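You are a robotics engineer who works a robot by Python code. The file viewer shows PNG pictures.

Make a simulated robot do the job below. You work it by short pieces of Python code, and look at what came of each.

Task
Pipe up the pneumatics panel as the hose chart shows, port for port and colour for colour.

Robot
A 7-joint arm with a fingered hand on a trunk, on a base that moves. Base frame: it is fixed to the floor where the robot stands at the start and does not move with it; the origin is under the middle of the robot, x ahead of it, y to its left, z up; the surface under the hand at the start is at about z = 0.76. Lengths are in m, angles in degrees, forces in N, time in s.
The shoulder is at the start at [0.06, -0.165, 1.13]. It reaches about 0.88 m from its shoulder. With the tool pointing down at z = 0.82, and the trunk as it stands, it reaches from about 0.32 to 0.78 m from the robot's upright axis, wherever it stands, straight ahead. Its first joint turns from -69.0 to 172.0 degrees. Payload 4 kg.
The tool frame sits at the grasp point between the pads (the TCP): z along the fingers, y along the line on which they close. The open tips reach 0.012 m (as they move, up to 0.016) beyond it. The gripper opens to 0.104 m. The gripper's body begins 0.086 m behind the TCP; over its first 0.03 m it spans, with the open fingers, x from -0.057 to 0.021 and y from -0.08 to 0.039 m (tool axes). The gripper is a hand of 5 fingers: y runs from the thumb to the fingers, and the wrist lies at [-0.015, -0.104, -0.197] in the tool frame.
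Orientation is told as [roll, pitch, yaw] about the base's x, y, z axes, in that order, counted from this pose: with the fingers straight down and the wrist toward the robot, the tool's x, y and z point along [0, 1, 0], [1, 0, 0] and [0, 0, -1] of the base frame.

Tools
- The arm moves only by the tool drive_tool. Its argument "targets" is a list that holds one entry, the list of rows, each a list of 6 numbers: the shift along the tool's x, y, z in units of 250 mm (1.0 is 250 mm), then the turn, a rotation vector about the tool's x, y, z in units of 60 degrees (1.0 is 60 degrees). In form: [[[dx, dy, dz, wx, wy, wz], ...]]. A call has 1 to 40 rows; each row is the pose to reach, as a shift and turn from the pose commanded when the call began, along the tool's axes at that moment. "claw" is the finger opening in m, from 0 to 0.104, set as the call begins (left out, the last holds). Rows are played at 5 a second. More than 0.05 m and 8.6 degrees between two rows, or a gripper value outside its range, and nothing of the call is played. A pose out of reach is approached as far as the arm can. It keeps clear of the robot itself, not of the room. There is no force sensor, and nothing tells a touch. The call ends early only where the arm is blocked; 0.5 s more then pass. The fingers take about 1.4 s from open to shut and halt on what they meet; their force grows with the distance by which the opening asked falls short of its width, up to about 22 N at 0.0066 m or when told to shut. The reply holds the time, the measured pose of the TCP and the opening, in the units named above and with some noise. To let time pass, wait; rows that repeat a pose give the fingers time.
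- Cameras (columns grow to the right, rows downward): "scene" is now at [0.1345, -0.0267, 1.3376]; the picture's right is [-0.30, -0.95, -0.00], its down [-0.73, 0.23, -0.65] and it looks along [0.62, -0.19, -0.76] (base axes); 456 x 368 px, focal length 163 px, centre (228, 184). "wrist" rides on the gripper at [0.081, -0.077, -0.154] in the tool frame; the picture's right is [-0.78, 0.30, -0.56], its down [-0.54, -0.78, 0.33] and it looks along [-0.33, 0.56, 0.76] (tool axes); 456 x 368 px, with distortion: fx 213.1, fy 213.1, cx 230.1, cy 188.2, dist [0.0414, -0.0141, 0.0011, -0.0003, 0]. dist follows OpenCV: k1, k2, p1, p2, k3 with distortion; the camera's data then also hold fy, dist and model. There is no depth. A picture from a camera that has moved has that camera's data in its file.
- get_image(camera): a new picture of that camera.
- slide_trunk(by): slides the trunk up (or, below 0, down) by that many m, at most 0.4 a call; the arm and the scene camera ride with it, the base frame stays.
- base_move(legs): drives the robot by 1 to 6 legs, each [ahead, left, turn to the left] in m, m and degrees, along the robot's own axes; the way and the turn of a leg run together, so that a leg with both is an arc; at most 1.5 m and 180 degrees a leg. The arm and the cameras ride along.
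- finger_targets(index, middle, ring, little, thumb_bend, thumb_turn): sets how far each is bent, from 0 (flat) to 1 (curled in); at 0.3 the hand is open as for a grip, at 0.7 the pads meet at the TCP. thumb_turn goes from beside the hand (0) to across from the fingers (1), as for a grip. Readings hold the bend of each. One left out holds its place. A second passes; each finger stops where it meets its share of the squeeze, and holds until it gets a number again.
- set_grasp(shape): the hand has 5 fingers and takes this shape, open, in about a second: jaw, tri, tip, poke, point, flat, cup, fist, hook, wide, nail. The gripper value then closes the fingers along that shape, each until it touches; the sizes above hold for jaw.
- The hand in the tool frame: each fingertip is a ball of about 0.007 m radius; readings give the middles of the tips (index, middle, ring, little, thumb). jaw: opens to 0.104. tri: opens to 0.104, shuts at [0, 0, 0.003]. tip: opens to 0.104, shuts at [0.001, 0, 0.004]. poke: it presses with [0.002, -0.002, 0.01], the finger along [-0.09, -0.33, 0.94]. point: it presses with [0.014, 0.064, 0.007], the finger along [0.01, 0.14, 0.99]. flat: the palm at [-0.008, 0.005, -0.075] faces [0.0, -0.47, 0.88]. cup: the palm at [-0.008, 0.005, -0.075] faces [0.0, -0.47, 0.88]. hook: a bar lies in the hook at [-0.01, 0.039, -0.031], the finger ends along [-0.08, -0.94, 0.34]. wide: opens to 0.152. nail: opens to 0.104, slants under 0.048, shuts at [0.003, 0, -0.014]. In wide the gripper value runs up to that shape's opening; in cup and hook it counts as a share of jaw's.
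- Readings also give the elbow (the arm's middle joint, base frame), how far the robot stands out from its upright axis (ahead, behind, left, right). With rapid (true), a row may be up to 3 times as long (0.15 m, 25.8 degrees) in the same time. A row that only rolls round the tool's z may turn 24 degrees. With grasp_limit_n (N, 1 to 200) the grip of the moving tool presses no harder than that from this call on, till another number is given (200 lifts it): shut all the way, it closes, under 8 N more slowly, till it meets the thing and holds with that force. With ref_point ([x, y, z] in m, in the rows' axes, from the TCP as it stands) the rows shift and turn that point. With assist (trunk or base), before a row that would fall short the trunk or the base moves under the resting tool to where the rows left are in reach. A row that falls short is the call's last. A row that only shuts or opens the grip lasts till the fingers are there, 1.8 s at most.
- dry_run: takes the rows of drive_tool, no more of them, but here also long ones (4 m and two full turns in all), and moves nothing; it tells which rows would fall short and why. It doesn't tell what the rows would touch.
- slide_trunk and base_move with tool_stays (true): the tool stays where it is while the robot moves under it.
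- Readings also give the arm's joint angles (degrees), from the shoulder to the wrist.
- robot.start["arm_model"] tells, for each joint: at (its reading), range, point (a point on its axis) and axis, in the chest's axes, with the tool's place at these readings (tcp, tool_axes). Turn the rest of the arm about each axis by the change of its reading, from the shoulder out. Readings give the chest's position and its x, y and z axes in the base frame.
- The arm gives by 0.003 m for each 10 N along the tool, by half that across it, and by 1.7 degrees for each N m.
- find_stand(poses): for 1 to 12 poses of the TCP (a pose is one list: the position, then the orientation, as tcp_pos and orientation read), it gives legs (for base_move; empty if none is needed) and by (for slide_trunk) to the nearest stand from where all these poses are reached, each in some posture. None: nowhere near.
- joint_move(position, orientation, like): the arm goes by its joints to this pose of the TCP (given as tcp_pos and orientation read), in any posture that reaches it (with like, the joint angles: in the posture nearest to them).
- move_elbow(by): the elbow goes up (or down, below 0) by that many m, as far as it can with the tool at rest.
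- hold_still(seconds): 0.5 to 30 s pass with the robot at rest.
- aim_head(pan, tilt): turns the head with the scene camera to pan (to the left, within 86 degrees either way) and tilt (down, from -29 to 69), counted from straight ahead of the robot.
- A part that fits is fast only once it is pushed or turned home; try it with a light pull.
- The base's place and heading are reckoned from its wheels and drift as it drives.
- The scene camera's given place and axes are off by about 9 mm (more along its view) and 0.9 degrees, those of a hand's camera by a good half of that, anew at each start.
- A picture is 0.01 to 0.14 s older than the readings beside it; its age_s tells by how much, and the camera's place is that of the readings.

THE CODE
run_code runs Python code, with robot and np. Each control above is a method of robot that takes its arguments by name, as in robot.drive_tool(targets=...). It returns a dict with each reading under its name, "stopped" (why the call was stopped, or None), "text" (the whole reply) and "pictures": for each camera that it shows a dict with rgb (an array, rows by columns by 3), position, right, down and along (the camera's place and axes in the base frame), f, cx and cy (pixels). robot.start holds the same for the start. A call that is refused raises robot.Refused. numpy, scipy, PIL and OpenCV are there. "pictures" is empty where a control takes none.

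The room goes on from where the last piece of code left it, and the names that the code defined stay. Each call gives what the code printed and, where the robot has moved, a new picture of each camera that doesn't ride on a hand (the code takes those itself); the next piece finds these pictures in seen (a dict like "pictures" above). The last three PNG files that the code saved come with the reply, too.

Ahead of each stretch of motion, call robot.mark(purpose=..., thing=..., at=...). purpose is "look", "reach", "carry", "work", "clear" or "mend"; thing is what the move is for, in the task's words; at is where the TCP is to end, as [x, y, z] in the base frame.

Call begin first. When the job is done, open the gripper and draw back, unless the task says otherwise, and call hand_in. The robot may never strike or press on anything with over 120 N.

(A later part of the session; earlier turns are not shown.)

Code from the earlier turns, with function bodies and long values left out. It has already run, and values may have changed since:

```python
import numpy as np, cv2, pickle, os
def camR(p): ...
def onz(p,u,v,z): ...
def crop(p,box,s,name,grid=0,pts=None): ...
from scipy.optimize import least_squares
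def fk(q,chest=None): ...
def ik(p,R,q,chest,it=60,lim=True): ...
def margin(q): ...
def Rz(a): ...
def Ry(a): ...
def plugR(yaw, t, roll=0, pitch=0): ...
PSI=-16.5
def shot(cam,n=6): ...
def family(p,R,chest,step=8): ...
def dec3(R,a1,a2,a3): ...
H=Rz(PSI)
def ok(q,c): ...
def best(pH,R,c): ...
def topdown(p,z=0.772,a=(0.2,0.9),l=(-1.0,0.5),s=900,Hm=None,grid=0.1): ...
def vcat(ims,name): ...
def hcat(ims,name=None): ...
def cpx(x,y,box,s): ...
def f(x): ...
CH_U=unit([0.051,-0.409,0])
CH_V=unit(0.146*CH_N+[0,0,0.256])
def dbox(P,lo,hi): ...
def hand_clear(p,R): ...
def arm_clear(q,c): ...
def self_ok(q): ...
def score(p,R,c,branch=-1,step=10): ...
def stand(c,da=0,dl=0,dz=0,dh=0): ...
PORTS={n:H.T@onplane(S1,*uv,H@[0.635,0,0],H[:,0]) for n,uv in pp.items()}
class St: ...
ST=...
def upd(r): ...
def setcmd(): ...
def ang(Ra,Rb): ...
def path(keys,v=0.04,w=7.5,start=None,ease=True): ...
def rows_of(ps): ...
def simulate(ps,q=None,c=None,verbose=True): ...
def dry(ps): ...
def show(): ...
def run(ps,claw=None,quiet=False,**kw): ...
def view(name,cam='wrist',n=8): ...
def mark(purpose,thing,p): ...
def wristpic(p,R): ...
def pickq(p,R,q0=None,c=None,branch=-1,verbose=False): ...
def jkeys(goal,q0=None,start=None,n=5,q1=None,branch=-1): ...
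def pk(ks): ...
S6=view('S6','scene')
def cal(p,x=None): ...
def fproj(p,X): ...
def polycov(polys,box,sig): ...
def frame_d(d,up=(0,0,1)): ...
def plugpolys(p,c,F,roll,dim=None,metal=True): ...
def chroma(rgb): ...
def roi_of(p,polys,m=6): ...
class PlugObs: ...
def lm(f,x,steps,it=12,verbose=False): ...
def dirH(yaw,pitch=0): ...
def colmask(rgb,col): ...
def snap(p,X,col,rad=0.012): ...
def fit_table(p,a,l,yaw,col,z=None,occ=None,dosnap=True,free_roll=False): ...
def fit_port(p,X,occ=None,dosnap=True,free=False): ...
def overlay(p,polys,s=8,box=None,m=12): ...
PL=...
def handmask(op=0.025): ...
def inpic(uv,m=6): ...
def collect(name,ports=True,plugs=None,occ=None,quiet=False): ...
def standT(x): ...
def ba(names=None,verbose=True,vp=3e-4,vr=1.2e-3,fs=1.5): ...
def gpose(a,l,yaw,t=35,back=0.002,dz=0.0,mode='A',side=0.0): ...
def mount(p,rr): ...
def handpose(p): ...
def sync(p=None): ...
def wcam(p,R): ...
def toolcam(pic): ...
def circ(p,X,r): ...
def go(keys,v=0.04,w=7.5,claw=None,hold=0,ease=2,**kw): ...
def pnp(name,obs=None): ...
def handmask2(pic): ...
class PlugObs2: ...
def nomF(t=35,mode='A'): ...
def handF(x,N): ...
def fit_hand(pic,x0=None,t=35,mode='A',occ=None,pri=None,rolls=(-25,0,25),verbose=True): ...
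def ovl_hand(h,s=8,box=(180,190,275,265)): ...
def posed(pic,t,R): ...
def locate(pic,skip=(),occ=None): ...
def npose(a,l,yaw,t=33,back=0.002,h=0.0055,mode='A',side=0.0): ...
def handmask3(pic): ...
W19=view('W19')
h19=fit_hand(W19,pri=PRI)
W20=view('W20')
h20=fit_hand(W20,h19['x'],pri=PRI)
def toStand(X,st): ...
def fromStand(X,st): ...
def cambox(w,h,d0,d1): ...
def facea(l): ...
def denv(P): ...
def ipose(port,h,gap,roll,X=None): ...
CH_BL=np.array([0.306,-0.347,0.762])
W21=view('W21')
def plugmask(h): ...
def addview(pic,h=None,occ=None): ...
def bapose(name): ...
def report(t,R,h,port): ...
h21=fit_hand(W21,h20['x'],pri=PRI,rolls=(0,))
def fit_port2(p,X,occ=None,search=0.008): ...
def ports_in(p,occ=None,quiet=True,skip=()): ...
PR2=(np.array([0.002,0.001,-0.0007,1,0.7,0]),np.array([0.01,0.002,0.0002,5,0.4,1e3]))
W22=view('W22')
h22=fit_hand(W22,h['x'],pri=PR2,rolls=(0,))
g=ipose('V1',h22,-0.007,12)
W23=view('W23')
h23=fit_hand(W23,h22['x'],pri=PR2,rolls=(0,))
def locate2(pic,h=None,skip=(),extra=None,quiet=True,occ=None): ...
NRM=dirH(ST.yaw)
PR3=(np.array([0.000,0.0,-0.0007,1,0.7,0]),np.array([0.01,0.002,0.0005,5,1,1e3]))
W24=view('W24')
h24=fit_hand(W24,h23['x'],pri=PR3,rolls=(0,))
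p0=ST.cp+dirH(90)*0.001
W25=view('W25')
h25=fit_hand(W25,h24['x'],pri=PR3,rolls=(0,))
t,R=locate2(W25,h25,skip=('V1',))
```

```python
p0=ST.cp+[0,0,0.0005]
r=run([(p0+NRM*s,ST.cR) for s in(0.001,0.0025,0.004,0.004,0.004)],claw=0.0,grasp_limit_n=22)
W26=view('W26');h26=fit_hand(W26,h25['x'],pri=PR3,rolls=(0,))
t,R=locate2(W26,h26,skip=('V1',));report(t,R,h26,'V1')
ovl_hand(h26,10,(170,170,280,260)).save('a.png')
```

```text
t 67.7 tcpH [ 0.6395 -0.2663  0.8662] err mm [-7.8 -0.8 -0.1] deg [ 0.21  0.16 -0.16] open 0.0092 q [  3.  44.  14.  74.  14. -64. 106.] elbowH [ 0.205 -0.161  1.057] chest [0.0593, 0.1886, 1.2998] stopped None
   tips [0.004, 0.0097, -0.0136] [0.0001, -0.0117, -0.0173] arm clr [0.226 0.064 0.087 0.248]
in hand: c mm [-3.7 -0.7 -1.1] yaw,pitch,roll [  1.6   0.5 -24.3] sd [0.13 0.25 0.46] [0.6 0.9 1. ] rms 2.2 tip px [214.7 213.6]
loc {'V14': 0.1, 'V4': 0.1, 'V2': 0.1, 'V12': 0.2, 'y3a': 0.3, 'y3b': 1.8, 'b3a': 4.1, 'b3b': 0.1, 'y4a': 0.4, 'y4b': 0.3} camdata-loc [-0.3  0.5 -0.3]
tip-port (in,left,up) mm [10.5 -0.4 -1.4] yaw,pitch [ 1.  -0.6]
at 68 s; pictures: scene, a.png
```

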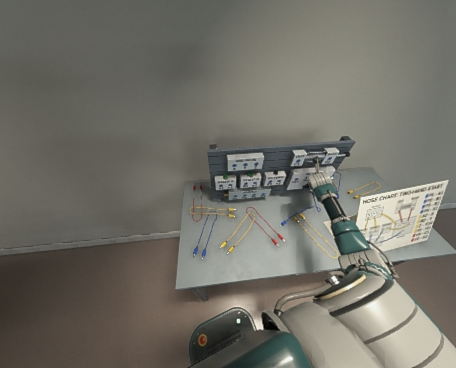

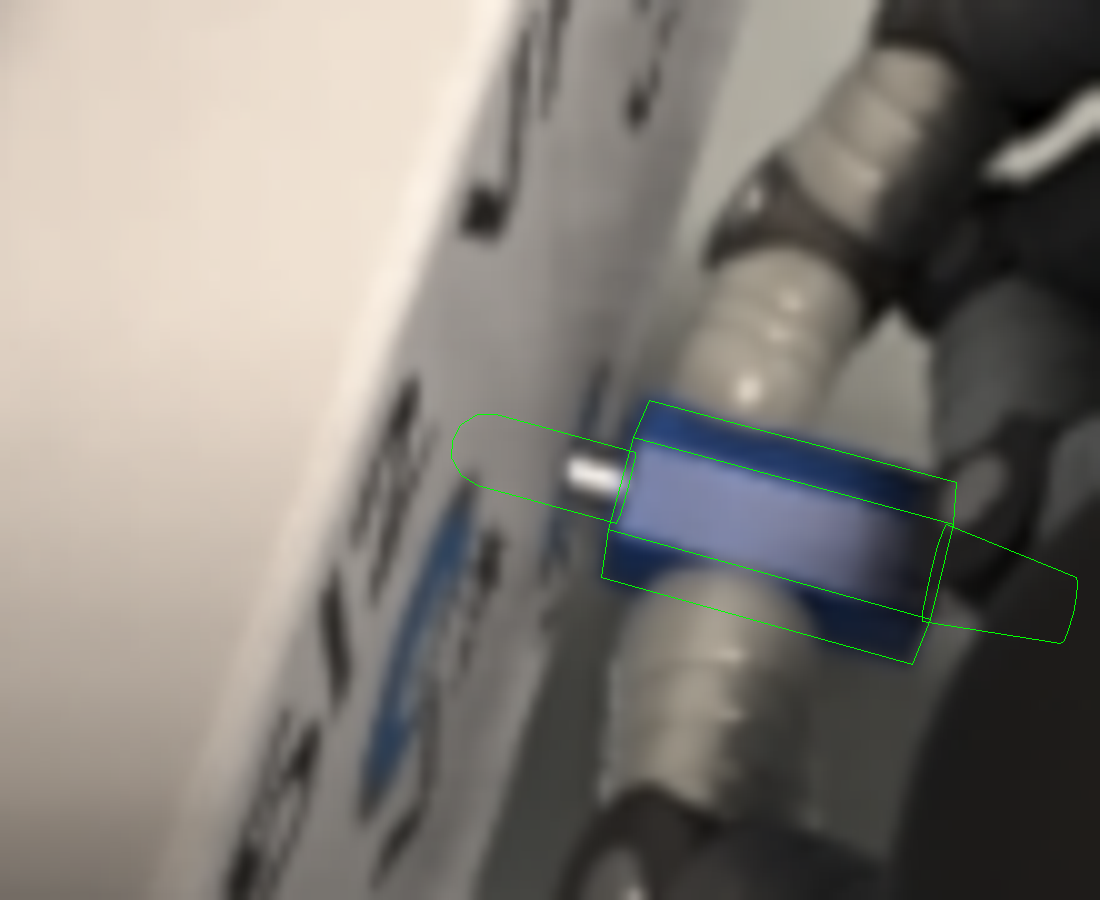

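```python
p0=ST.cp.copy()
r=run([(p0-NRM*s,ST.cR) for s in(0.003,0.006,0.008,0.009,0.009)])
W27=view('W27');h27=fit_hand(W27,h26['x'],pri=PR3,rolls=(0,))
t,R=locate2(W27,h27,skip=('V1',));report(t,R,h27,'V1')
ovl_hand(h27,10,(170,170,280,260)).save('a.png')
```

```text
t 68.9 tcpH [ 0.6398 -0.2654  0.8665] err mm [1.6 0.3 0.2] deg [0.21 0.06 0.12] open 0.0082 q [  2.  44.  14.  76.  14. -64. 106.] elbowH [ 0.2   -0.161  1.057] chest [0.0631, 0.1875, 1.299] stopped None
   tips [0.004, 0.0097, -0.0136] [0.0011, -0.0121, -0.0157] arm clr [0.226 0.065 0.087 0.249]
in hand: c mm [-3.3 -0.9 -1. ] yaw,pitch,roll [  1.5   0.3 -23. ] sd [0.11 0.24 0.44] [0.5 0.8 0.9] rms 2.2 tip px [213.4 213.3]
loc {'V14': 0.0, 'V4': 0.1, 'V2': 0.2, 'V12': 0.0, 'y3a': 0.0, 'y3b': 1.7, 'b3a': 4.9, 'b3b': 0.0, 'y4a': 0.3, 'y4b': 0.2} camdata-loc [-1.1 -0.3  0.2]
tip-port (in,left,up) mm [10.5 -0.2 -1.5] yaw,pitch [ 1.1 -0.6]
at 69 s; pictures: scene, a.png
```

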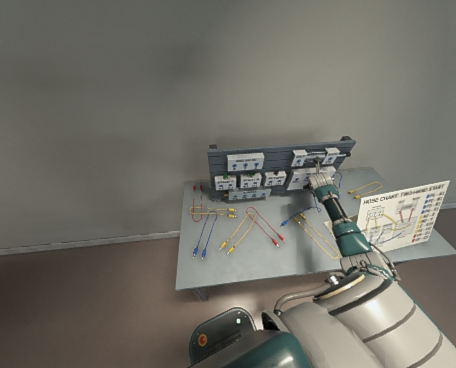

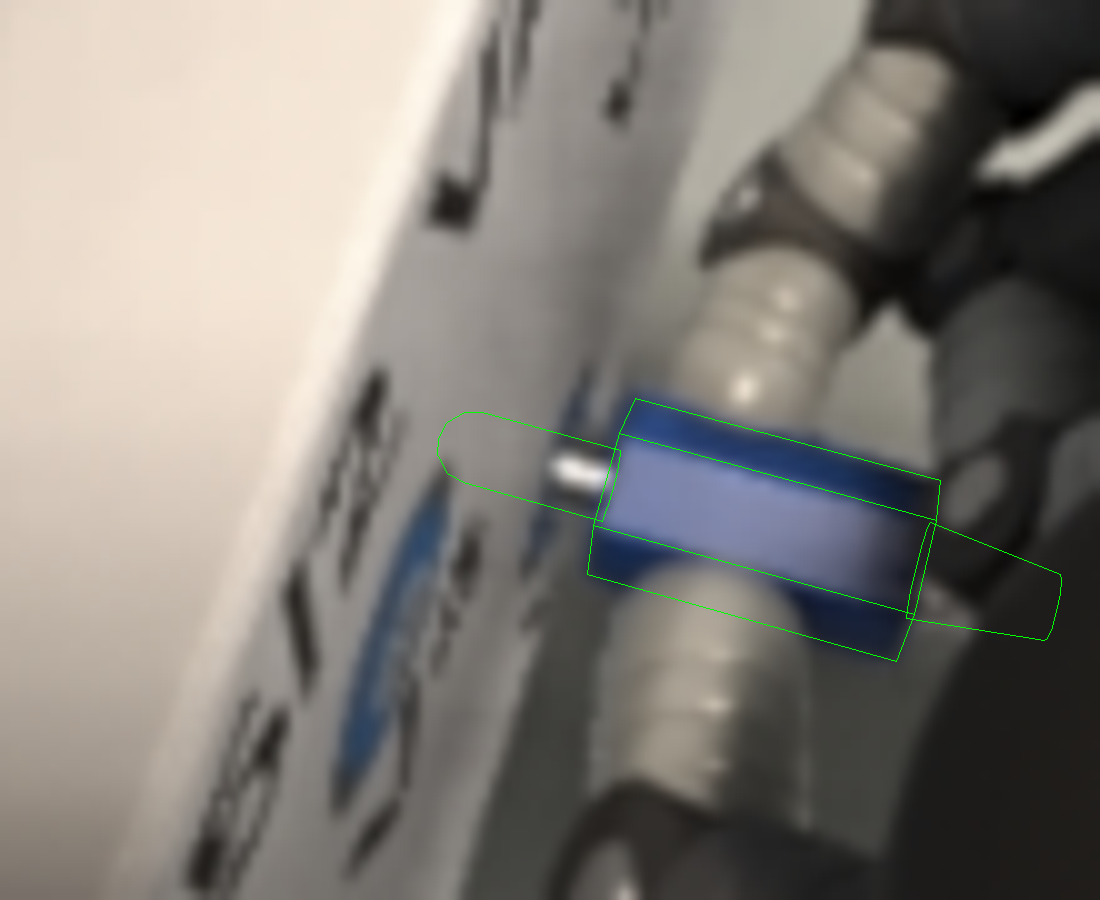

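```python
mark('work','check the blue plug in V1 with a light pull',ST.cp-NRM*0.004)
p0=ST.cp.copy()
r=run([(p0-NRM*s,ST.cR) for s in(0.0015,0.003,0.004,0.004,0.004)])
W28=view('W28');h28=fit_hand(W28,h27['x'],pri=PR3,rolls=(0,))
t,R=locate2(W28,h28,skip=('V1',));report(t,R,h28,'V1')
ovl_hand(h28,10,(170,170,280,260)).save('a.png')
```

```text
t 70.4 tcpH [ 0.6365 -0.2646  0.8681] err mm [2.2 1.1 1.8] deg [ 0.31 -0.03  0.2 ] open 0.0077 q [  1.  44.  15.  76.  14. -64. 106.] elbowH [ 0.198 -0.163  1.057] chest [0.0637, 0.1875, 1.3002] stopped None
   tips [0.0035, 0.0103, -0.0134] [0.0011, -0.0128, -0.0157] arm clr [0.227 0.068 0.086 0.252]
in hand: c mm [-1.3 -0.9 -1.3] yaw,pitch,roll [ -0.5   0.4 -24.1] sd [0.1  0.22 0.42] [0.5 0.8 0.7] rms 2.1 tip px [211.7 212. ]
loc {'V14': 0.0, 'V4': 0.0, 'V2': 0.0, 'V12': 0.1, 'y3a': 0.0, 'y3b': 2.0, 'b3a': 4.1, 'b3b': 0.1, 'y4a': 0.2, 'y4b': 0.3} camdata-loc [-0.6  0.9 -0.2]
tip-port (in,left,up) mm [10.4 -0.6 -1.7] yaw,pitch [-0.7 -0.9]
at 70 s; pictures: scene, a.png
```

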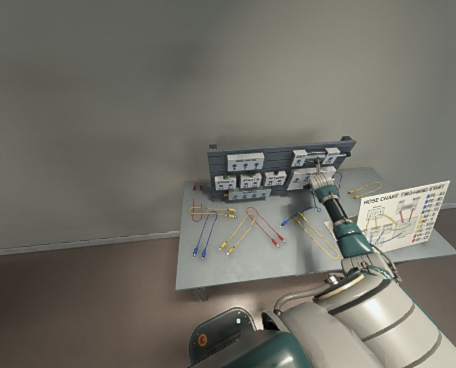

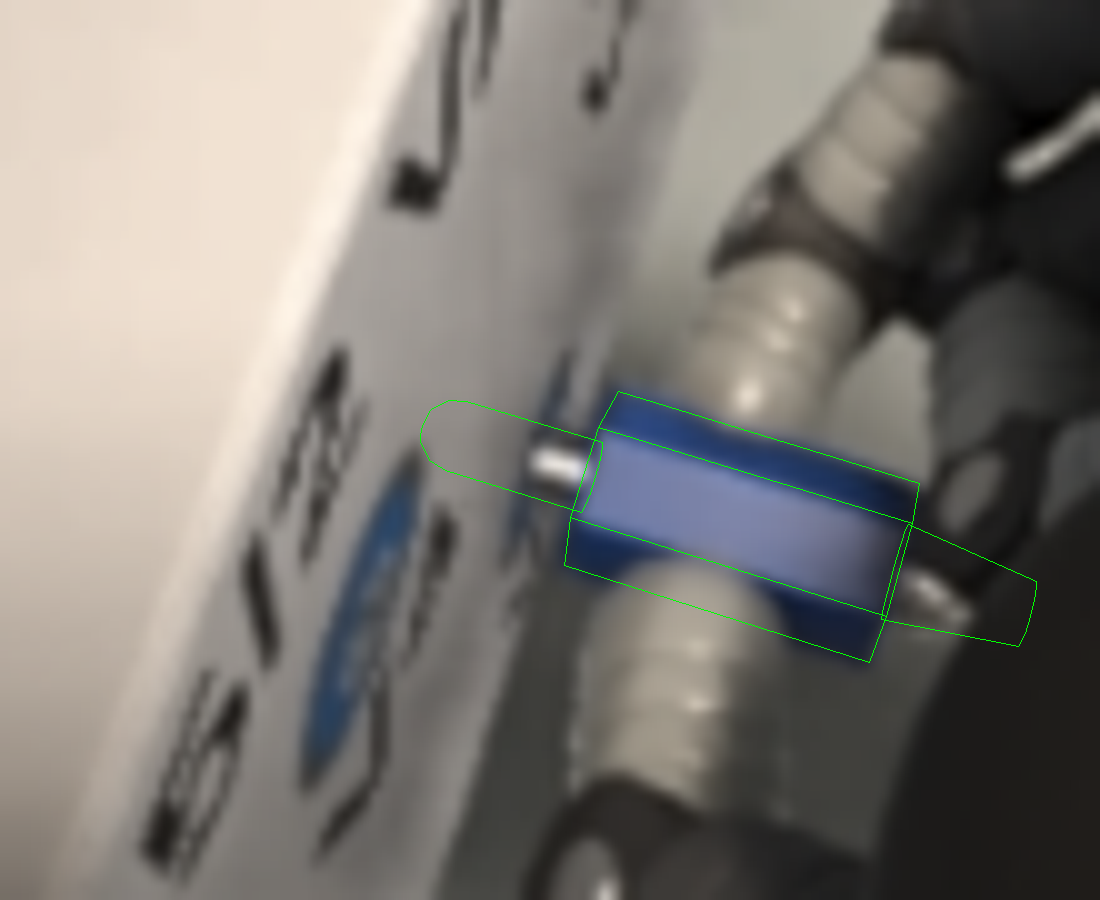

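```python
mark('work','press the blue plug home in V1',ST.cp)
p0=ST.cp.copy()
r=run([(p0-NRM*s,ST.cR) for s in(-0.001,0.0,0.008,0.016,0.019)],claw=0.018)
r=run([(ST.cp,ST.cR)]*3,claw=0.0,grasp_limit_n=22)
W29=view('W29')
crop(W29,(150,170,280,270),9,'a.png',10)
```

```text
t 72.4 tcpH [ 0.6169 -0.267   0.8665] err mm [ 1.7 -0.9  0.2] deg [ 0.31 -0.03  0.2 ] open 0.019 q [ -4.  43.  18.  81.  14. -64. 107.] elbowH [ 0.179 -0.168  1.059] chest [0.0616, 0.1861, 1.3] stopped None
   tips [0.0022, 0.0166, -0.0135] [0.0031, -0.0173, -0.015] arm clr [0.226 0.09  0.076 0.274]
t 74.2 tcpH [ 0.6168 -0.2666  0.8665] err mm [ 1.5 -0.5  0.2] deg [ 0.31 -0.13  0.18] open 0.0073 q [ -4.  43.  18.  81.  14. -64. 107.] elbowH [ 0.177 -0.167  1.054] chest [0.0614, 0.1863, 1.3] stopped None
   tips [0.0034, 0.0091, -0.0142] [0.0024, -0.0128, -0.0152] arm clr [0.226 0.09  0.076 0.274]
at 74 s; pictures: scene, a.png
```

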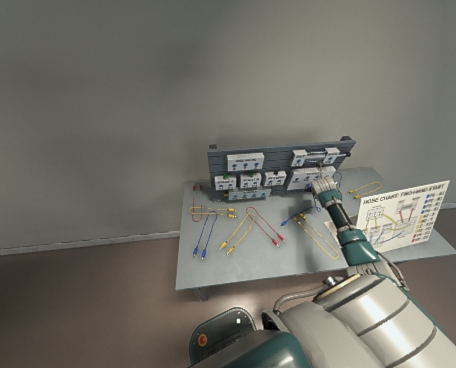

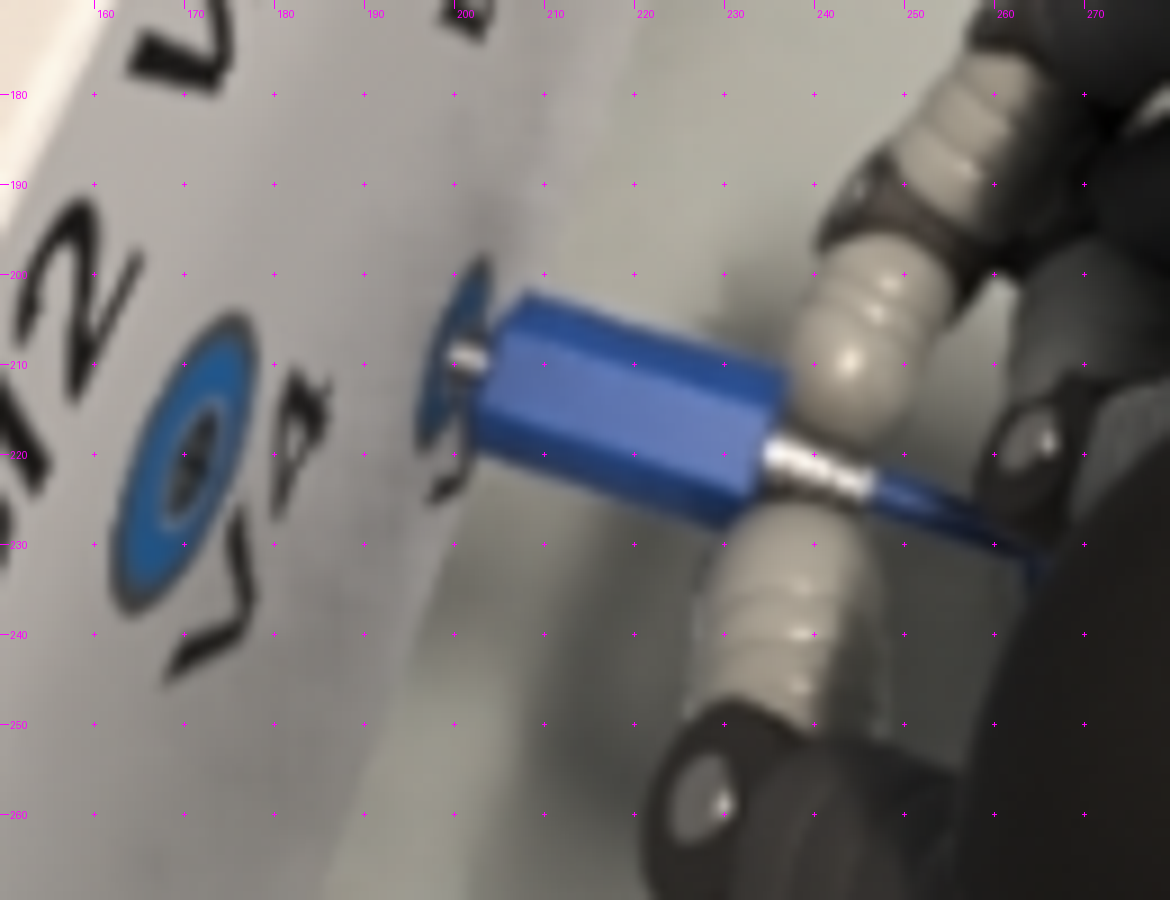

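```python
def seatfit(pic,port,t,R,roll0=None,verbose=True,occ=None):
    """fit depth, yaw, pitch, roll of a plug whose stem is in the port"""
    pc=posed(pic,t,R);oc=handmask3(pic) if occ is None else handmask3(pic)|occ;Fp=Rz(PSI+ST.yaw);X=H@PORTS[port];best=None
    def geo(x):
        F=Fp@Rz(x[2])@Ry(-x[3]);return X+Fp[:,1]*x[1]+F[:,0]*(x[0]-0.028),F
    for ro in((0,20,40) if roll0 is None else (roll0,)):
        x=np.array([0.012,0,0,0,ro],float)
        for dil in(6,3,3):
            o=PlugObs2(pc,*geo(x),x[4],oc,dil)
            x,r_,sd=lm(lambda x:np.r_[o.res(*geo(x),x[4])/6,x[1]/0.001,x[2]/4,x[3]/1.0],x,[3e-4,3e-4,1,1.5,3])
        if best is None or np.mean(r_**2)<best[0]:best=(np.mean(r_**2),x)
    x=best[1]
    if verbose:print(port,'depth mm',round(x[0]*1000,1),'side',round(x[1]*1000,1),'yaw,pitch,roll',x[2:].round(1),'rms',round(6*np.sqrt(best[0]),1))
    return x,overlay(pc,plugpolys(pc,*geo(x),x[4]),8,m=22)
t,R=locate2(W29,None,skip=('V1',));x29,im29=seatfit(W29,'V1',t,R)
p0=ST.cp.copy()
r=run([(p0+NRM*s,ST.cR) for s in(0.003,0.006,0.009,0.012,0.012)])
W30=view('W30');t,R=locate2(W30,None,skip=('V1',));x30,im30=seatfit(W30,'V1',t,R,x29[4])
hcat([im29,im30],'a.png')
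```

```text
loc {'V14': 0.1, 'V4': 0.1, 'V2': 0.0, 'V12': 0.0, 'y3a': 0.2, 'b3a': 0.1, 'b3b': 0.1, 'y4a': 0.3, 'y4b': 0.1} camdata-loc [-0.1  0.  -0.6]
V1 depth mm 10.3 side 0.1 yaw,pitch,roll [-0.8 -1.2 45.5] rms 3.3
t 75.5 tcpH [ 0.6219 -0.2686  0.8646] err mm [-5.4 -2.8 -1.7] deg [ 0.31  0.26 -0.14] open 0.0025 q [ -2.  43.  16.  79.  14. -64. 106.] elbowH [ 0.186 -0.161  1.056] chest [0.0602, 0.1856, 1.2998] stopped None
   tips [0.0036, 0.0058, -0.0145] [0.0001, -0.0088, -0.0157] arm clr [0.225 0.082 0.077 0.266]
loc {'V4': 0.1, 'V2': 0.1, 'V12': 0.1, 'y3a': 0.1, 'b3a': 0.3, 'b3b': 0.1, 'y4a': 0.2, 'y4b': 0.2} camdata-loc [-1.  -0.3  0.6]
V1 depth mm 15.1 side -0.4 yaw,pitch,roll [ 1.7 -0.2 44.7] rms 2.2
at 76 s; pictures: scene, a.png
```

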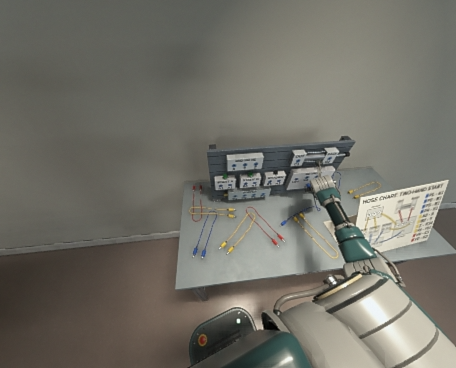

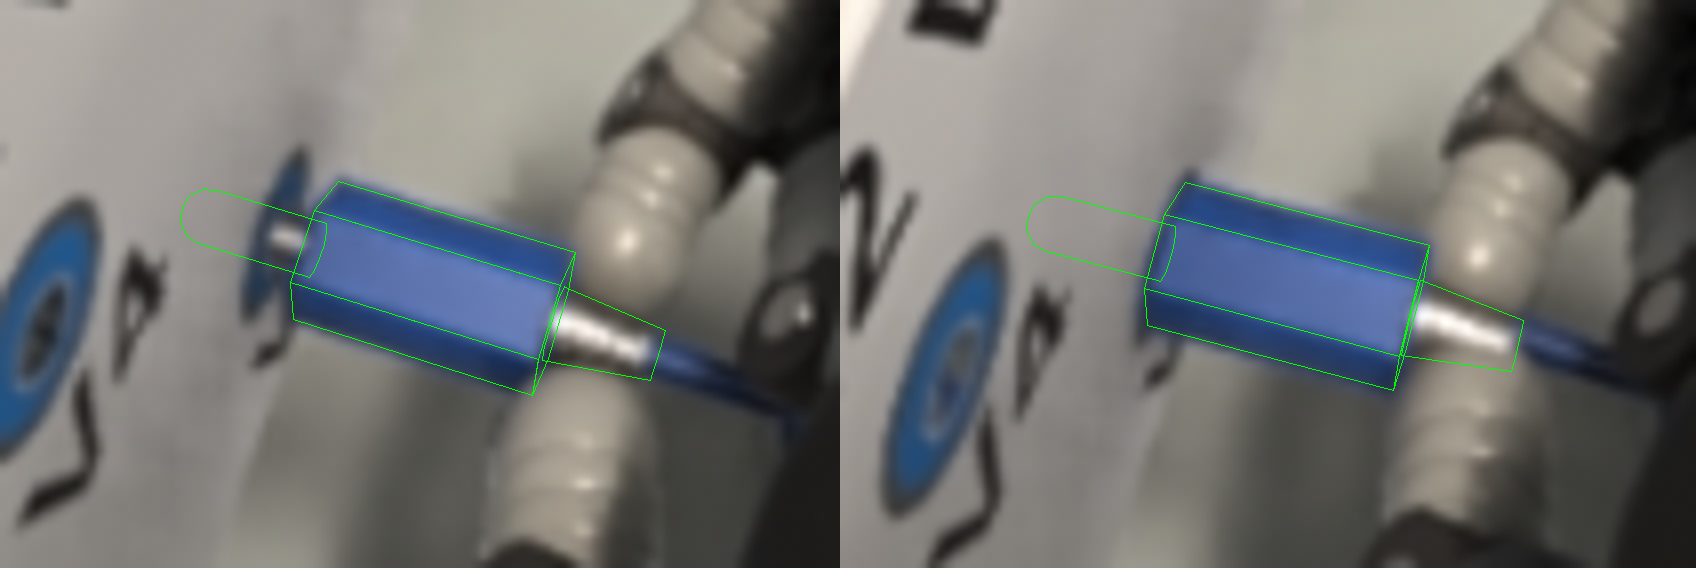

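```python
mark('work','check the blue plug in V1 with a light pull',ST.cp-NRM*0.012)
p0=ST.cp.copy()
r=run([(p0-NRM*s,ST.cR) for s in(0.004,0.008,0.011,0.013,0.013)])
W31=view('W31');t,R=locate2(W31,None,skip=('V1',));x31,im31=seatfit(W31,'V1',t,R,x30[4])
hcat([im30,im31],'a.png')
```

```text
t 77.2 tcpH [ 0.6166 -0.2647  0.8654] err mm [ 2.3  1.4 -0.9] deg [0.31 0.26 0.36] open 0.0001 q [ -4.  44.  17.  81.  15. -64. 107.] elbowH [ 0.176 -0.172  1.061] chest [0.063, 0.1866, 1.2983] stopped None
   tips [0.0042, 0.003, -0.0139] [0.0036, -0.0062, -0.0151] arm clr [0.224 0.089 0.078 0.273]
loc {'V14': 0.1, 'V4': 0.0, 'V2': 0.0, 'V12': 0.1, 'y3a': 0.4, 'b3a': 0.1, 'b3b': 0.1, 'y4a': 0.4, 'y4b': 0.2} camdata-loc [-0.7  0.6 -1. ]
V1 depth mm 15.3 side -0.5 yaw,pitch,roll [ 2.1 -0.3 46. ] rms 2.1
at 77 s; pictures: scene, a.png
```

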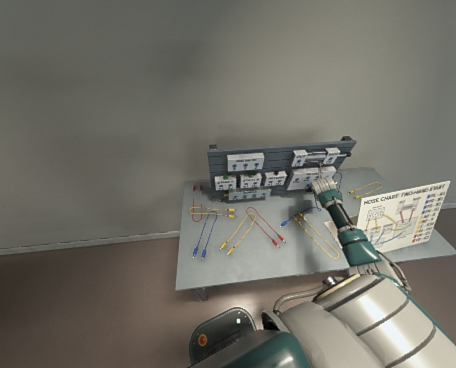

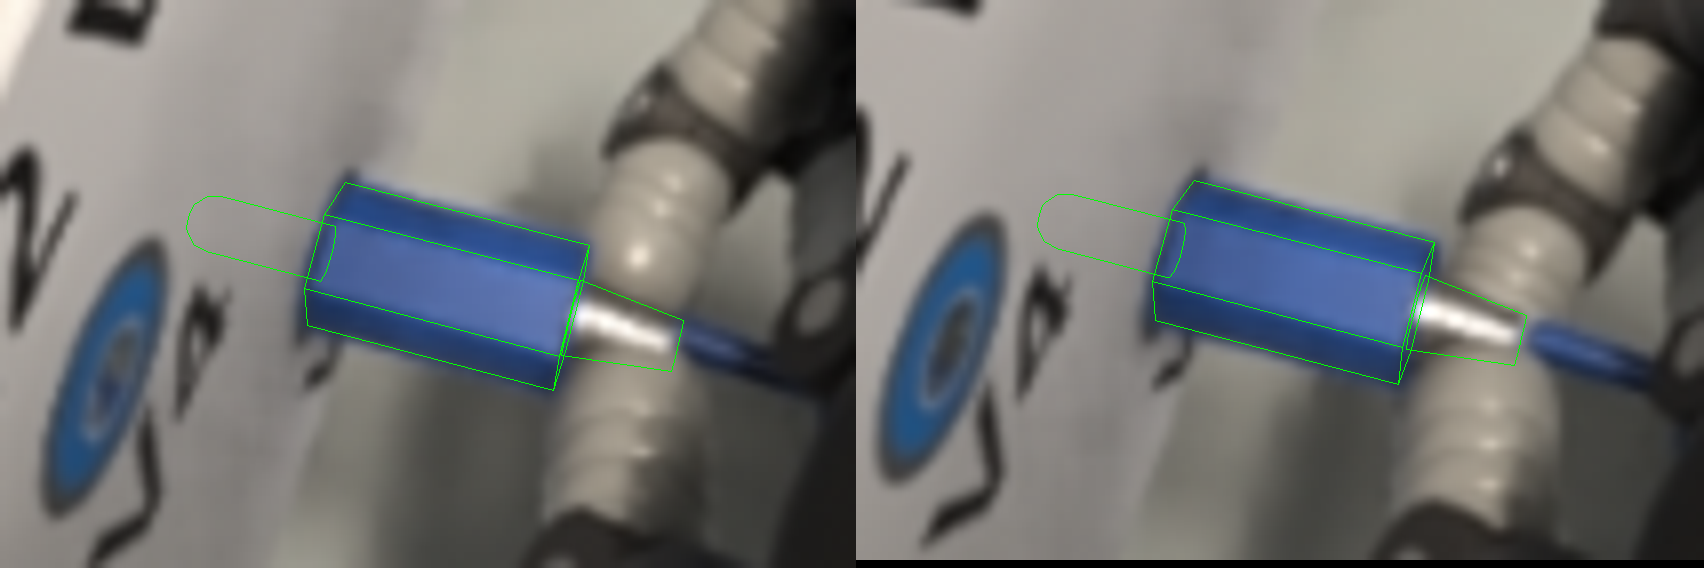

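```python
ST.seated['V1']='b'
lib18=r'''
def scenefit(pic,a,l,yaw,col,z=None,yaws=(0,)):
    p=cal(pic);best=None
    for dy in yaws:
        x,uv,rms=fit_table(p,a,l,yaw+dy,col,z)
        if best is None or rms<best[1]:best=(x,rms)
    print('scene fit',best[0][:3].round(4),'rms',round(best[1],1));return best[0][:3]
def tdown(pic,a=(0.28,0.70),l=(-0.42,0.40),s=1600,z=None):
    return topdown(cal(pic),ST.zp if z is None else z,a,l,s,grid=0.05)
ST.n=40
def V(cam='wrist',n=8):
    ST.n+=1;return view(('W' if cam=='wrist' else 'S')+str(ST.n),cam,n)
'''
open('/workdir/lib18.py','w').write(lib18);exec(lib18)
s=V('scene');tdown(s).save('a.png')
x=scenefit(s,0.48,-0.11,130,'b')
```

```text
scene fit [  0.5007  -0.1226 118.7843] rms 2.2
at 80 s; pictures: a.png
```

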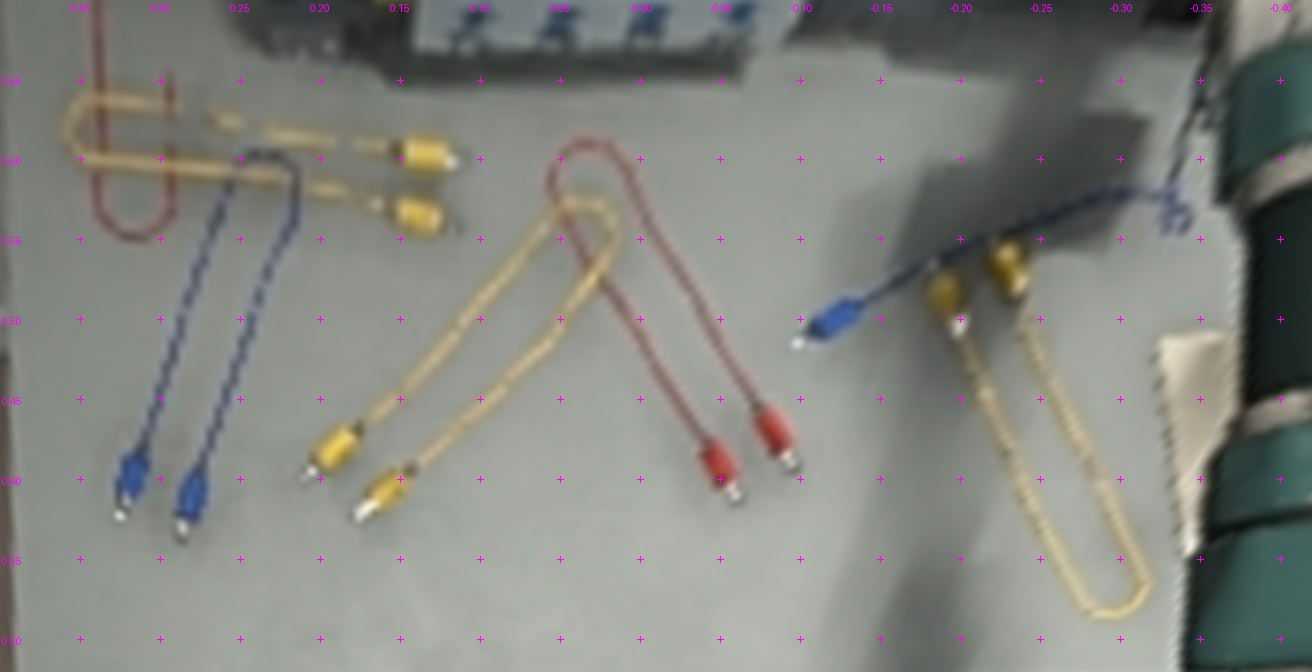

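```python
lib19=r'''
def plan(keys,v=0.035,w=7.5,ease=2,check=True):
    ps=path(keys,v,w,ease=ease);simulate(ps)
    if check:
        for i in range(0,1):
            d=robot.dry_run(targets=[rows_of(ps[:40])])['text'].split('\n')[0]
            if 'every row' not in d:print('DRY:',d);ST.dryok=False
            else:ST.dryok=True
    return ps
def hoverfit(a,l,yaw,col,show='a.png',occ=None,yaws=(0,)):
    """picture from the hover pose; plug on the bench in the frame of the camera's data"""
    w=V();sync(w);p=cal(w);oc=handmask3(w) if occ is None else handmask3(w)|occ;best=None
    for dy in yaws:
        x,uv,rms=fit_table(p,a,l,yaw+dy,col,occ=oc,dosnap=False)
        o=PlugObs2(p,H@[x[0],x[1],ST.zp],frame_d(dirH(x[2])),0,oc,3)
        x,r_,sd=lm(lambda y:np.r_[o.res(H@[y[0],y[1],ST.zp],frame_d(dirH(y[2])),y[3])/6,y[3]/3],x,[3e-4,3e-4,1,3])
        e=6*np.sqrt(np.mean(r_**2))
        if best is None or e<best[0]:best=(e,x)
    e,x=best;print('hover fit',x.round(4),'rms',round(e,1))
    if show:hcat([overlay(p,plugpolys(p,H@[x[0],x[1],ST.zp],frame_d(dirH(x[2])),0),6,(170,160,300,290)),crop(w,(0,0,456,368),2,None)],show)
    return x[:3]
def hover(a,l,yaw,t=33,mode='A',dz=0.022,back=0.003):
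    # above the plug and a little toward the thumb, so that the hand camera sees it between the tips
    return npose(a,l,yaw,t,back=back,h=0.007+dz,mode=mode,side=(0.004 if mode=='A' else -0.004))
'''
open('/workdir/lib19.py','w').write(lib19);exec(lib19)
mark('clear','blue plug in V1',ST.cp+[0,0,0.03])
r=run([(ST.cp,ST.cR)],claw=0.026,quiet=True)
sync()
g=hover(0.5007,-0.1226,120)
k1=(ST.cp-NRM*0.015+[0,0,0.022],ST.cR)
ps=plan([k1,(H@[0.54,-0.19,0.85],plugR(PSI+65,33,4)),g])
mark('reach','blue hose, second plug (for P4)',npose(0.5007,-0.1226,120)[0])
if ST.dryok:
    r=run(ps);x=hoverfit(0.5007,-0.1226,120,'b')
```

```text
rows 21 hand clr(table,panel,chart,wall) [ 0.023  0.023 -0.006  0.224] arm [ 0.113  0.091 -0.008  0.283] margin 25.0 q [ -2.  50.  -0.  52. 111. -67. -56.] elbow [ 0.19 -0.19  1.08]
t 85.7 tcpH [ 0.4996 -0.123   0.7771] err mm [ 3.7 -1.2  1. ] deg [-0.04 -0.14  0.2 ] open 0.0273 q [ -2.  49.   1.  52. 108. -68. -56.] elbowH [ 0.196 -0.182  1.08 ] chest [0.0628, 0.1865, 1.3005] stopped None
   tips [0.0021, 0.0212, -0.0137] [0.0015, -0.0211, -0.0152] arm clr [0.115 0.089 0.014 0.302]
hover fit [  0.5007  -0.1221 118.9345  -2.4985] rms 2.3
at 86 s; pictures: scene, a.png
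```

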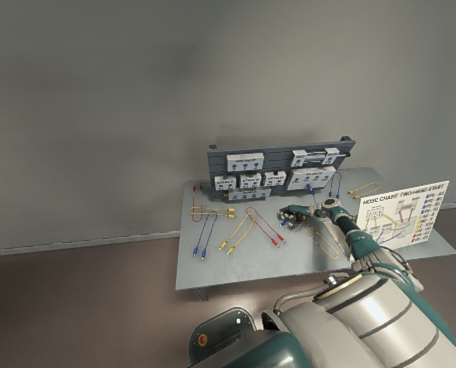

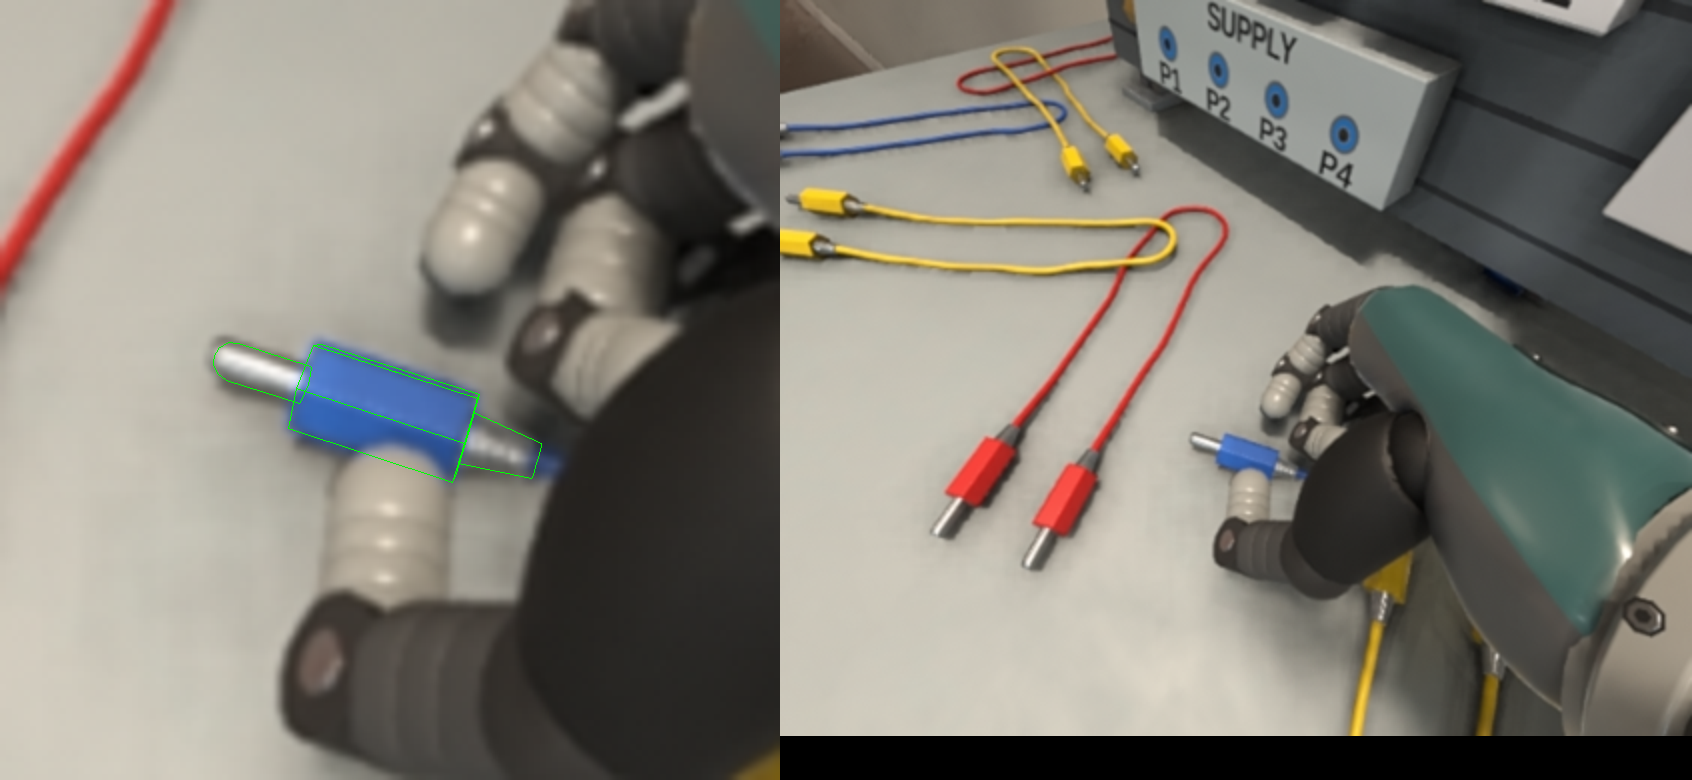

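```python
w=ST.views['W%d'%ST.n];s=V('scene')
def warp(a,b,box):
    # a's picture seen with b's camera (far plane approx at the chart)
    X=H@(CH_BL+CH_U*0.2+CH_V*0.15);d=fproj(cal(b),X)-fproj(cal(a),X);return d
print(warp(S6,s,None))
hcat([crop(S6,(310,160,456,270),5,None,10),crop(s,(310,160,456,270),5,None,10)],'a.png')
g_=dict(w);g_['rgb']=(255*(w['rgb']/255.)**0.5).astype(np.uint8);crop(g_,(300,90,440,190),9,'b.png',10)
print(H.T@onz(cal(w),361,140,ST.zp))
```

```text
[[-0.0025 -0.0056]]
[ 0.7043 -0.1413  0.7659]
at 86 s; pictures: a.png, b.png
```

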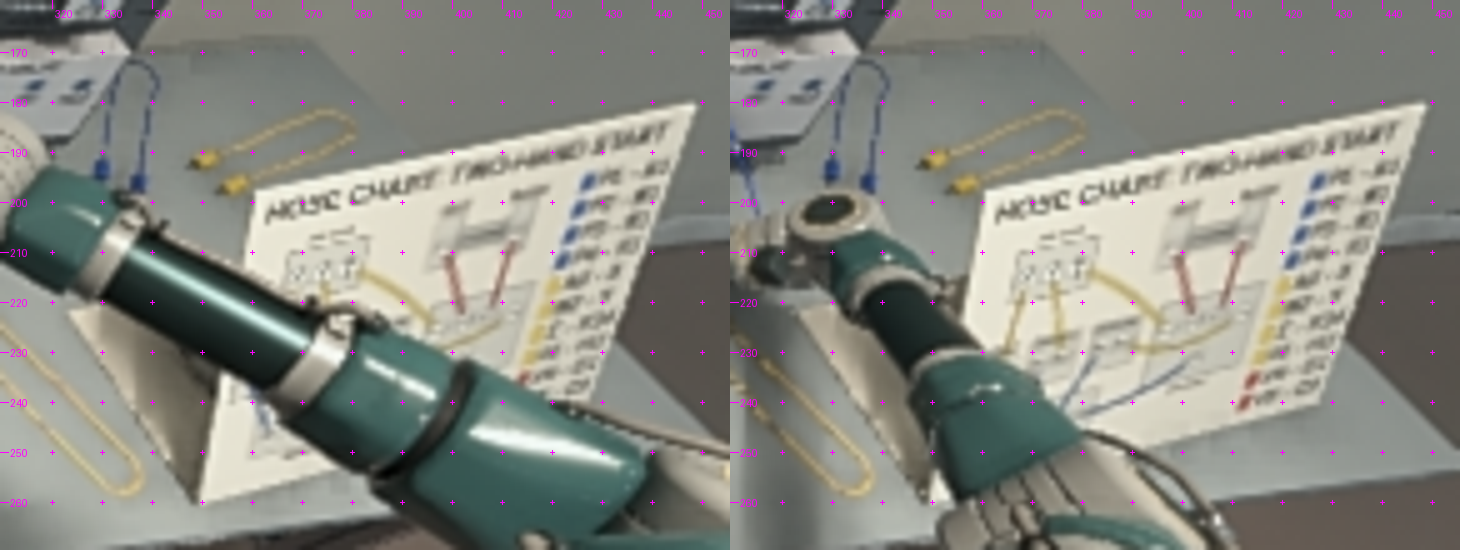

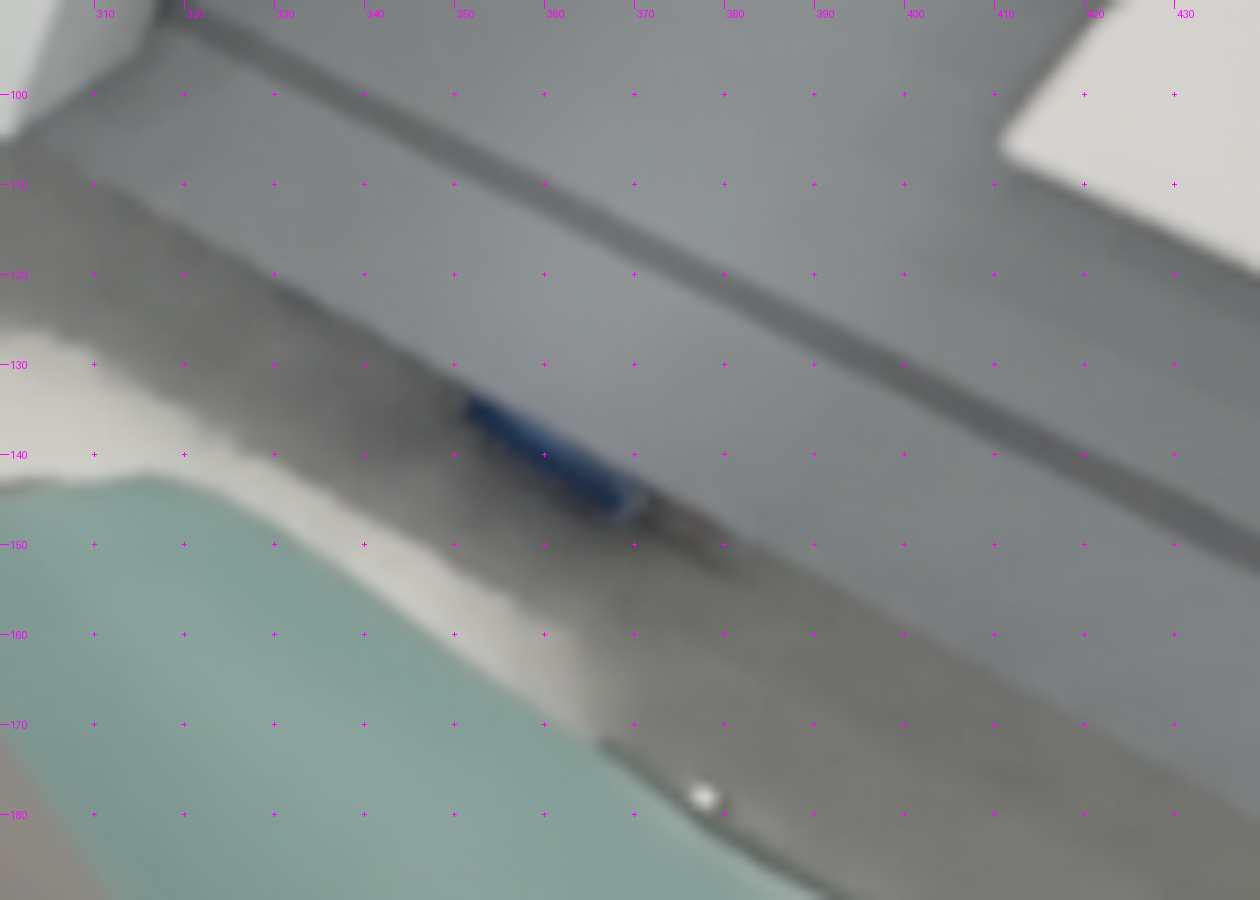

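```python
lib20=r'''
def plan(keys,v=0.035,w=7.5,ease=2,minclr=(-0.012,0.002,0.004,0.01),start=None):
    ps=path(keys,v,w,ease=ease,start=start);return check(ps,minclr)
def check(ps,minclr=(-0.012,0.002,0.004,0.01)):
    q=ST.q.copy();hc=[];ac=[];mg=[]
    for p,R in ps:
        q,e=ik(p,R,q,ST.ch);hc.append(hand_clear(p,R));ac.append(arm_clear(q,ST.ch));mg.append(margin(q).min() if e<1e-3 else -e*1000)
    h_,a_=np.min(hc,0),np.min(ac,0)
    print('rows',len(ps),'hand',h_.round(3),np.argmin(hc,0),'arm',a_.round(3),np.argmin(ac,0),'margin',np.round(min(mg)),'q',np.round(q),'elbow',(H.T@fk(q,ST.ch)[2][3]).round(2))
    ST.ok=bool((np.minimum(h_,a_)>np.array(minclr)).all());ST.qend=q
    d=robot.dry_run(targets=[rows_of(ps[:40])])['text'].split('\n')[0]
    if 'every row' not in d:print('DRY:',d);ST.ok=False
    if not ST.ok:print('NOT OK')
    return ps
PRG=(np.array([0.003,0.001,0.0,0,0,0]),np.array([0.01,0.003,0.0003,6,0.4,1e3]))
def grasp(x,t=33,mode='A',back=0.0035,h=0.0035,side=0.0):
    g=npose(*x,t=t,back=back,h=h,mode=mode,side=side);ST.t=t;ST.mode=mode
    ps=path([(g[0]+[0,0,0.009],g[1]),g],v=0.009,ease=1)
    run(ps,quiet=True)
    run([g]*3,claw=0.0,grasp_limit_n=5)
    w=V();hh=fit_hand(w,x0=[back,0,0,0,0,0],t=t,mode=mode,pri=PRG,rolls=(-15,15));ST.h=hh;ST.hw=w
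    return hh
def held(pic,h0,pitchsd=1.0,rolls=(0,),upsd=0.0003,occ=None):
    x=h0['x'];pri=(np.array([x[0],x[1],-0.0002,x[3],0.3,0]),np.array([0.01,0.002,upsd,6,pitchsd,1e3]))
    return fit_hand(pic,x,t=ST.t,mode=ST.mode,pri=pri,rolls=rolls,occ=occ)
def lift(zs=(0.006,0.014)):
    return [(ST.cp+[0,0,z],ST.cR) for z in zs]
'''
open('/workdir/lib20.py','w').write(lib20);exec(lib20)
h=grasp(x)
mark('carry','blue hose plug to port P4',H@(PORTS['P4']-[0.016,0,0]))
sync(ST.hw);ST.cp=ST.cp-[0,0,0.002]
L=lift();g=ipose('P4',h,0.012,15)
ps=check(L+path([(H@[0.53,-0.075,0.825],plugR(PSI+75,33,5)),g],v=0.03,w=7.5,ease=2,start=L[-1]))
print(hand_clear(*ipose('P4',h,-0.019,15)))
ovl_hand(h).save('a.png')
```

```text
t 88.3 tcpH [ 0.4987 -0.12    0.754 ] err mm [-0.9 -0.3  3.4] deg [-0.17 -0.32  0.16] open 0.0132 q [  1.  47.   0.  46. 107. -67. -60.] elbowH [ 0.202 -0.17   1.068] chest [0.0613, 0.1884, 1.3005] stopped None
   tips [0.0022, 0.0121, -0.0144] [0.0031, -0.0157, -0.0149] arm clr [0.092 0.087 0.023 0.306]
in hand: c mm [ 2.4 -0.8 -0. ] yaw,pitch,roll [-1.8  2.2 -8.3] sd [0.05 0.12 0.24] [0.2 0.4 0.6] rms 3.1 tip px [207.2 209.3]
rows 21 hand [0.004 0.035 0.022 0.223] [ 0 20  2 20] arm [0.094 0.085 0.02  0.283] [ 0  0  2 20] margin 36.0 q [  4.  13.  13.  93. -14. -75. 108.] elbow [ 0.17 -0.01  0.97]
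[0.0608 0.0049 0.2917 0.192 ]
at 88 s; pictures: scene, a.png
```

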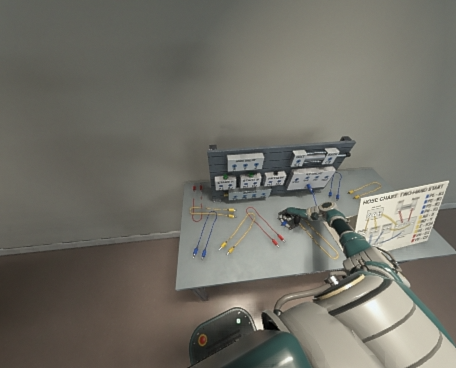

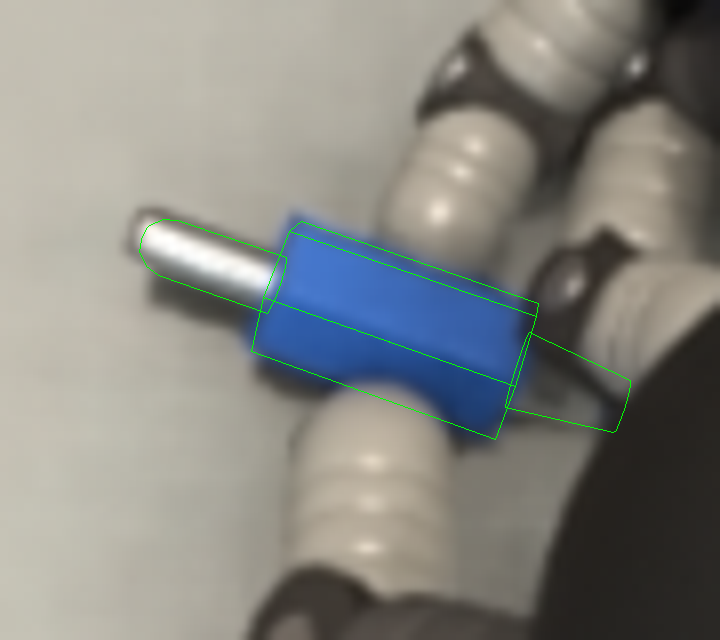

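```python
if ST.ok:
    r=run(ps)
    w=V();h0=h
    PRF=lambda x:(np.array([x[0],0.0,0.0,0,0,0]),np.array([0.01,0.003,0.004,10,10,1e3]))
    hf=fit_hand(w,h0['x'],pri=PRF(h0['x']),rolls=(-15,0,15))
    hg=fit_hand(ST.hw,h0['x'],pri=PRF(h0['x']),rolls=(0,))
    for ww,hh in((W19,h19),(W20,h20),(W21,h21),(W22,h22),(W23,h23),(W24,h24),(W28,h28)):fit_hand(ww,hh['x'],pri=PRF(hh['x']),rolls=(0,))
    t,R=locate2(w,hf);report(t,R,hf,'P4')
    hcat([ovl_hand(hf,7,(160,170,280,260)),crop(w,(0,0,456,368),2,None)],'a.png')
```

```text
t 92.6 tcpH [ 0.6044 -0.0382  0.8214] err mm [-0.3 -1.   0.6] deg [ 0.03  0.17 -0.29] open 0.0109 q [  3.  14.  12.  94. -13. -75. 109.] elbowH [ 0.169 -0.011  0.973] chest [0.0629, 0.1885, 1.3006] stopped None
   tips [0.0024, 0.0115, -0.0136] [0.0031, -0.0139, -0.0153] arm clr [0.171 0.096 0.286 0.284]
in hand: c mm [ 2.8 -0.3  1.1] yaw,pitch,roll [  5.1  15.4 -11.7] sd [0.12 0.31 0.62] [0.4 0.7 0.5] rms 2.0 tip px [205.9 208.4]
in hand: c mm [ 2.9 -0.3  0.9] yaw,pitch,roll [ 2.  12.2 -6.9] sd [0.08 0.23 0.46] [0.4 0.6 0.6] rms 2.2 tip px [206.  208.2]
in hand: c mm [ 1.7  1.4 -0.8] yaw,pitch,roll [ 1.1  0.5 -8.1] sd [0.1  0.25 0.46] [0.4 0.9 0.5] rms 2.0 tip px [206.5 212.3]
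in hand: c mm [ 1.9  0.9 -2. ] yaw,pitch,roll [ 1.9  3.2 -8.3] sd [0.11 0.23 0.44] [0.5 0.9 0.6] rms 1.9 tip px [205.9 212.4]
in hand: c mm [ 2.   0.  -3.9] yaw,pitch,roll [  1.6   3.4 -10.4] sd [0.14 0.29 0.53] [0.5 1.  0.5] rms 3.1 tip px [206.3 212.4]
in hand: c mm [ 2.6  0.  -3.2] yaw,pitch,roll [  3.4   6.7 -13.1] sd [0.09 0.26 0.51] [0.4 0.9 0.5] rms 2.1 tip px [205.3 212.3]
in hand: c mm [ 0.3 -2.3 -4.8] yaw,pitch,roll [  2.7   0.6 -20.4] sd [0.13 0.25 0.48] [0.7 1.3 0.5] rms 2.2 tip px [209.1 213.7]
in hand: c mm [-1.  -2.1 -3.7] yaw,pitch,roll [  4.    1.1 -26.4] sd [0.14 0.34 0.65] [0.6 1.3 0.6] rms 2.4 tip px [208.9 214. ]
in hand: c mm [-1.  -2.2 -3.7] yaw,pitch,roll [ -0.2   0.9 -24.6] sd [0.17 0.39 0.7 ] [0.8 1.5 0.7] rms 2.0 tip px [211.9 212. ]
loc {'B2': 0.3, 'R1': 0.2, 'R2': 0.1, 'P2': 0.1, 'P3': 0.1, 'P4': 0.1} camdata-loc [-0.6 -0.5 -0.2]
tip-port (in,left,up) mm [-13.6   1.6   7.4] yaw,pitch [ 2.6 14.2]
at 93 s; pictures: scene, a.png
```

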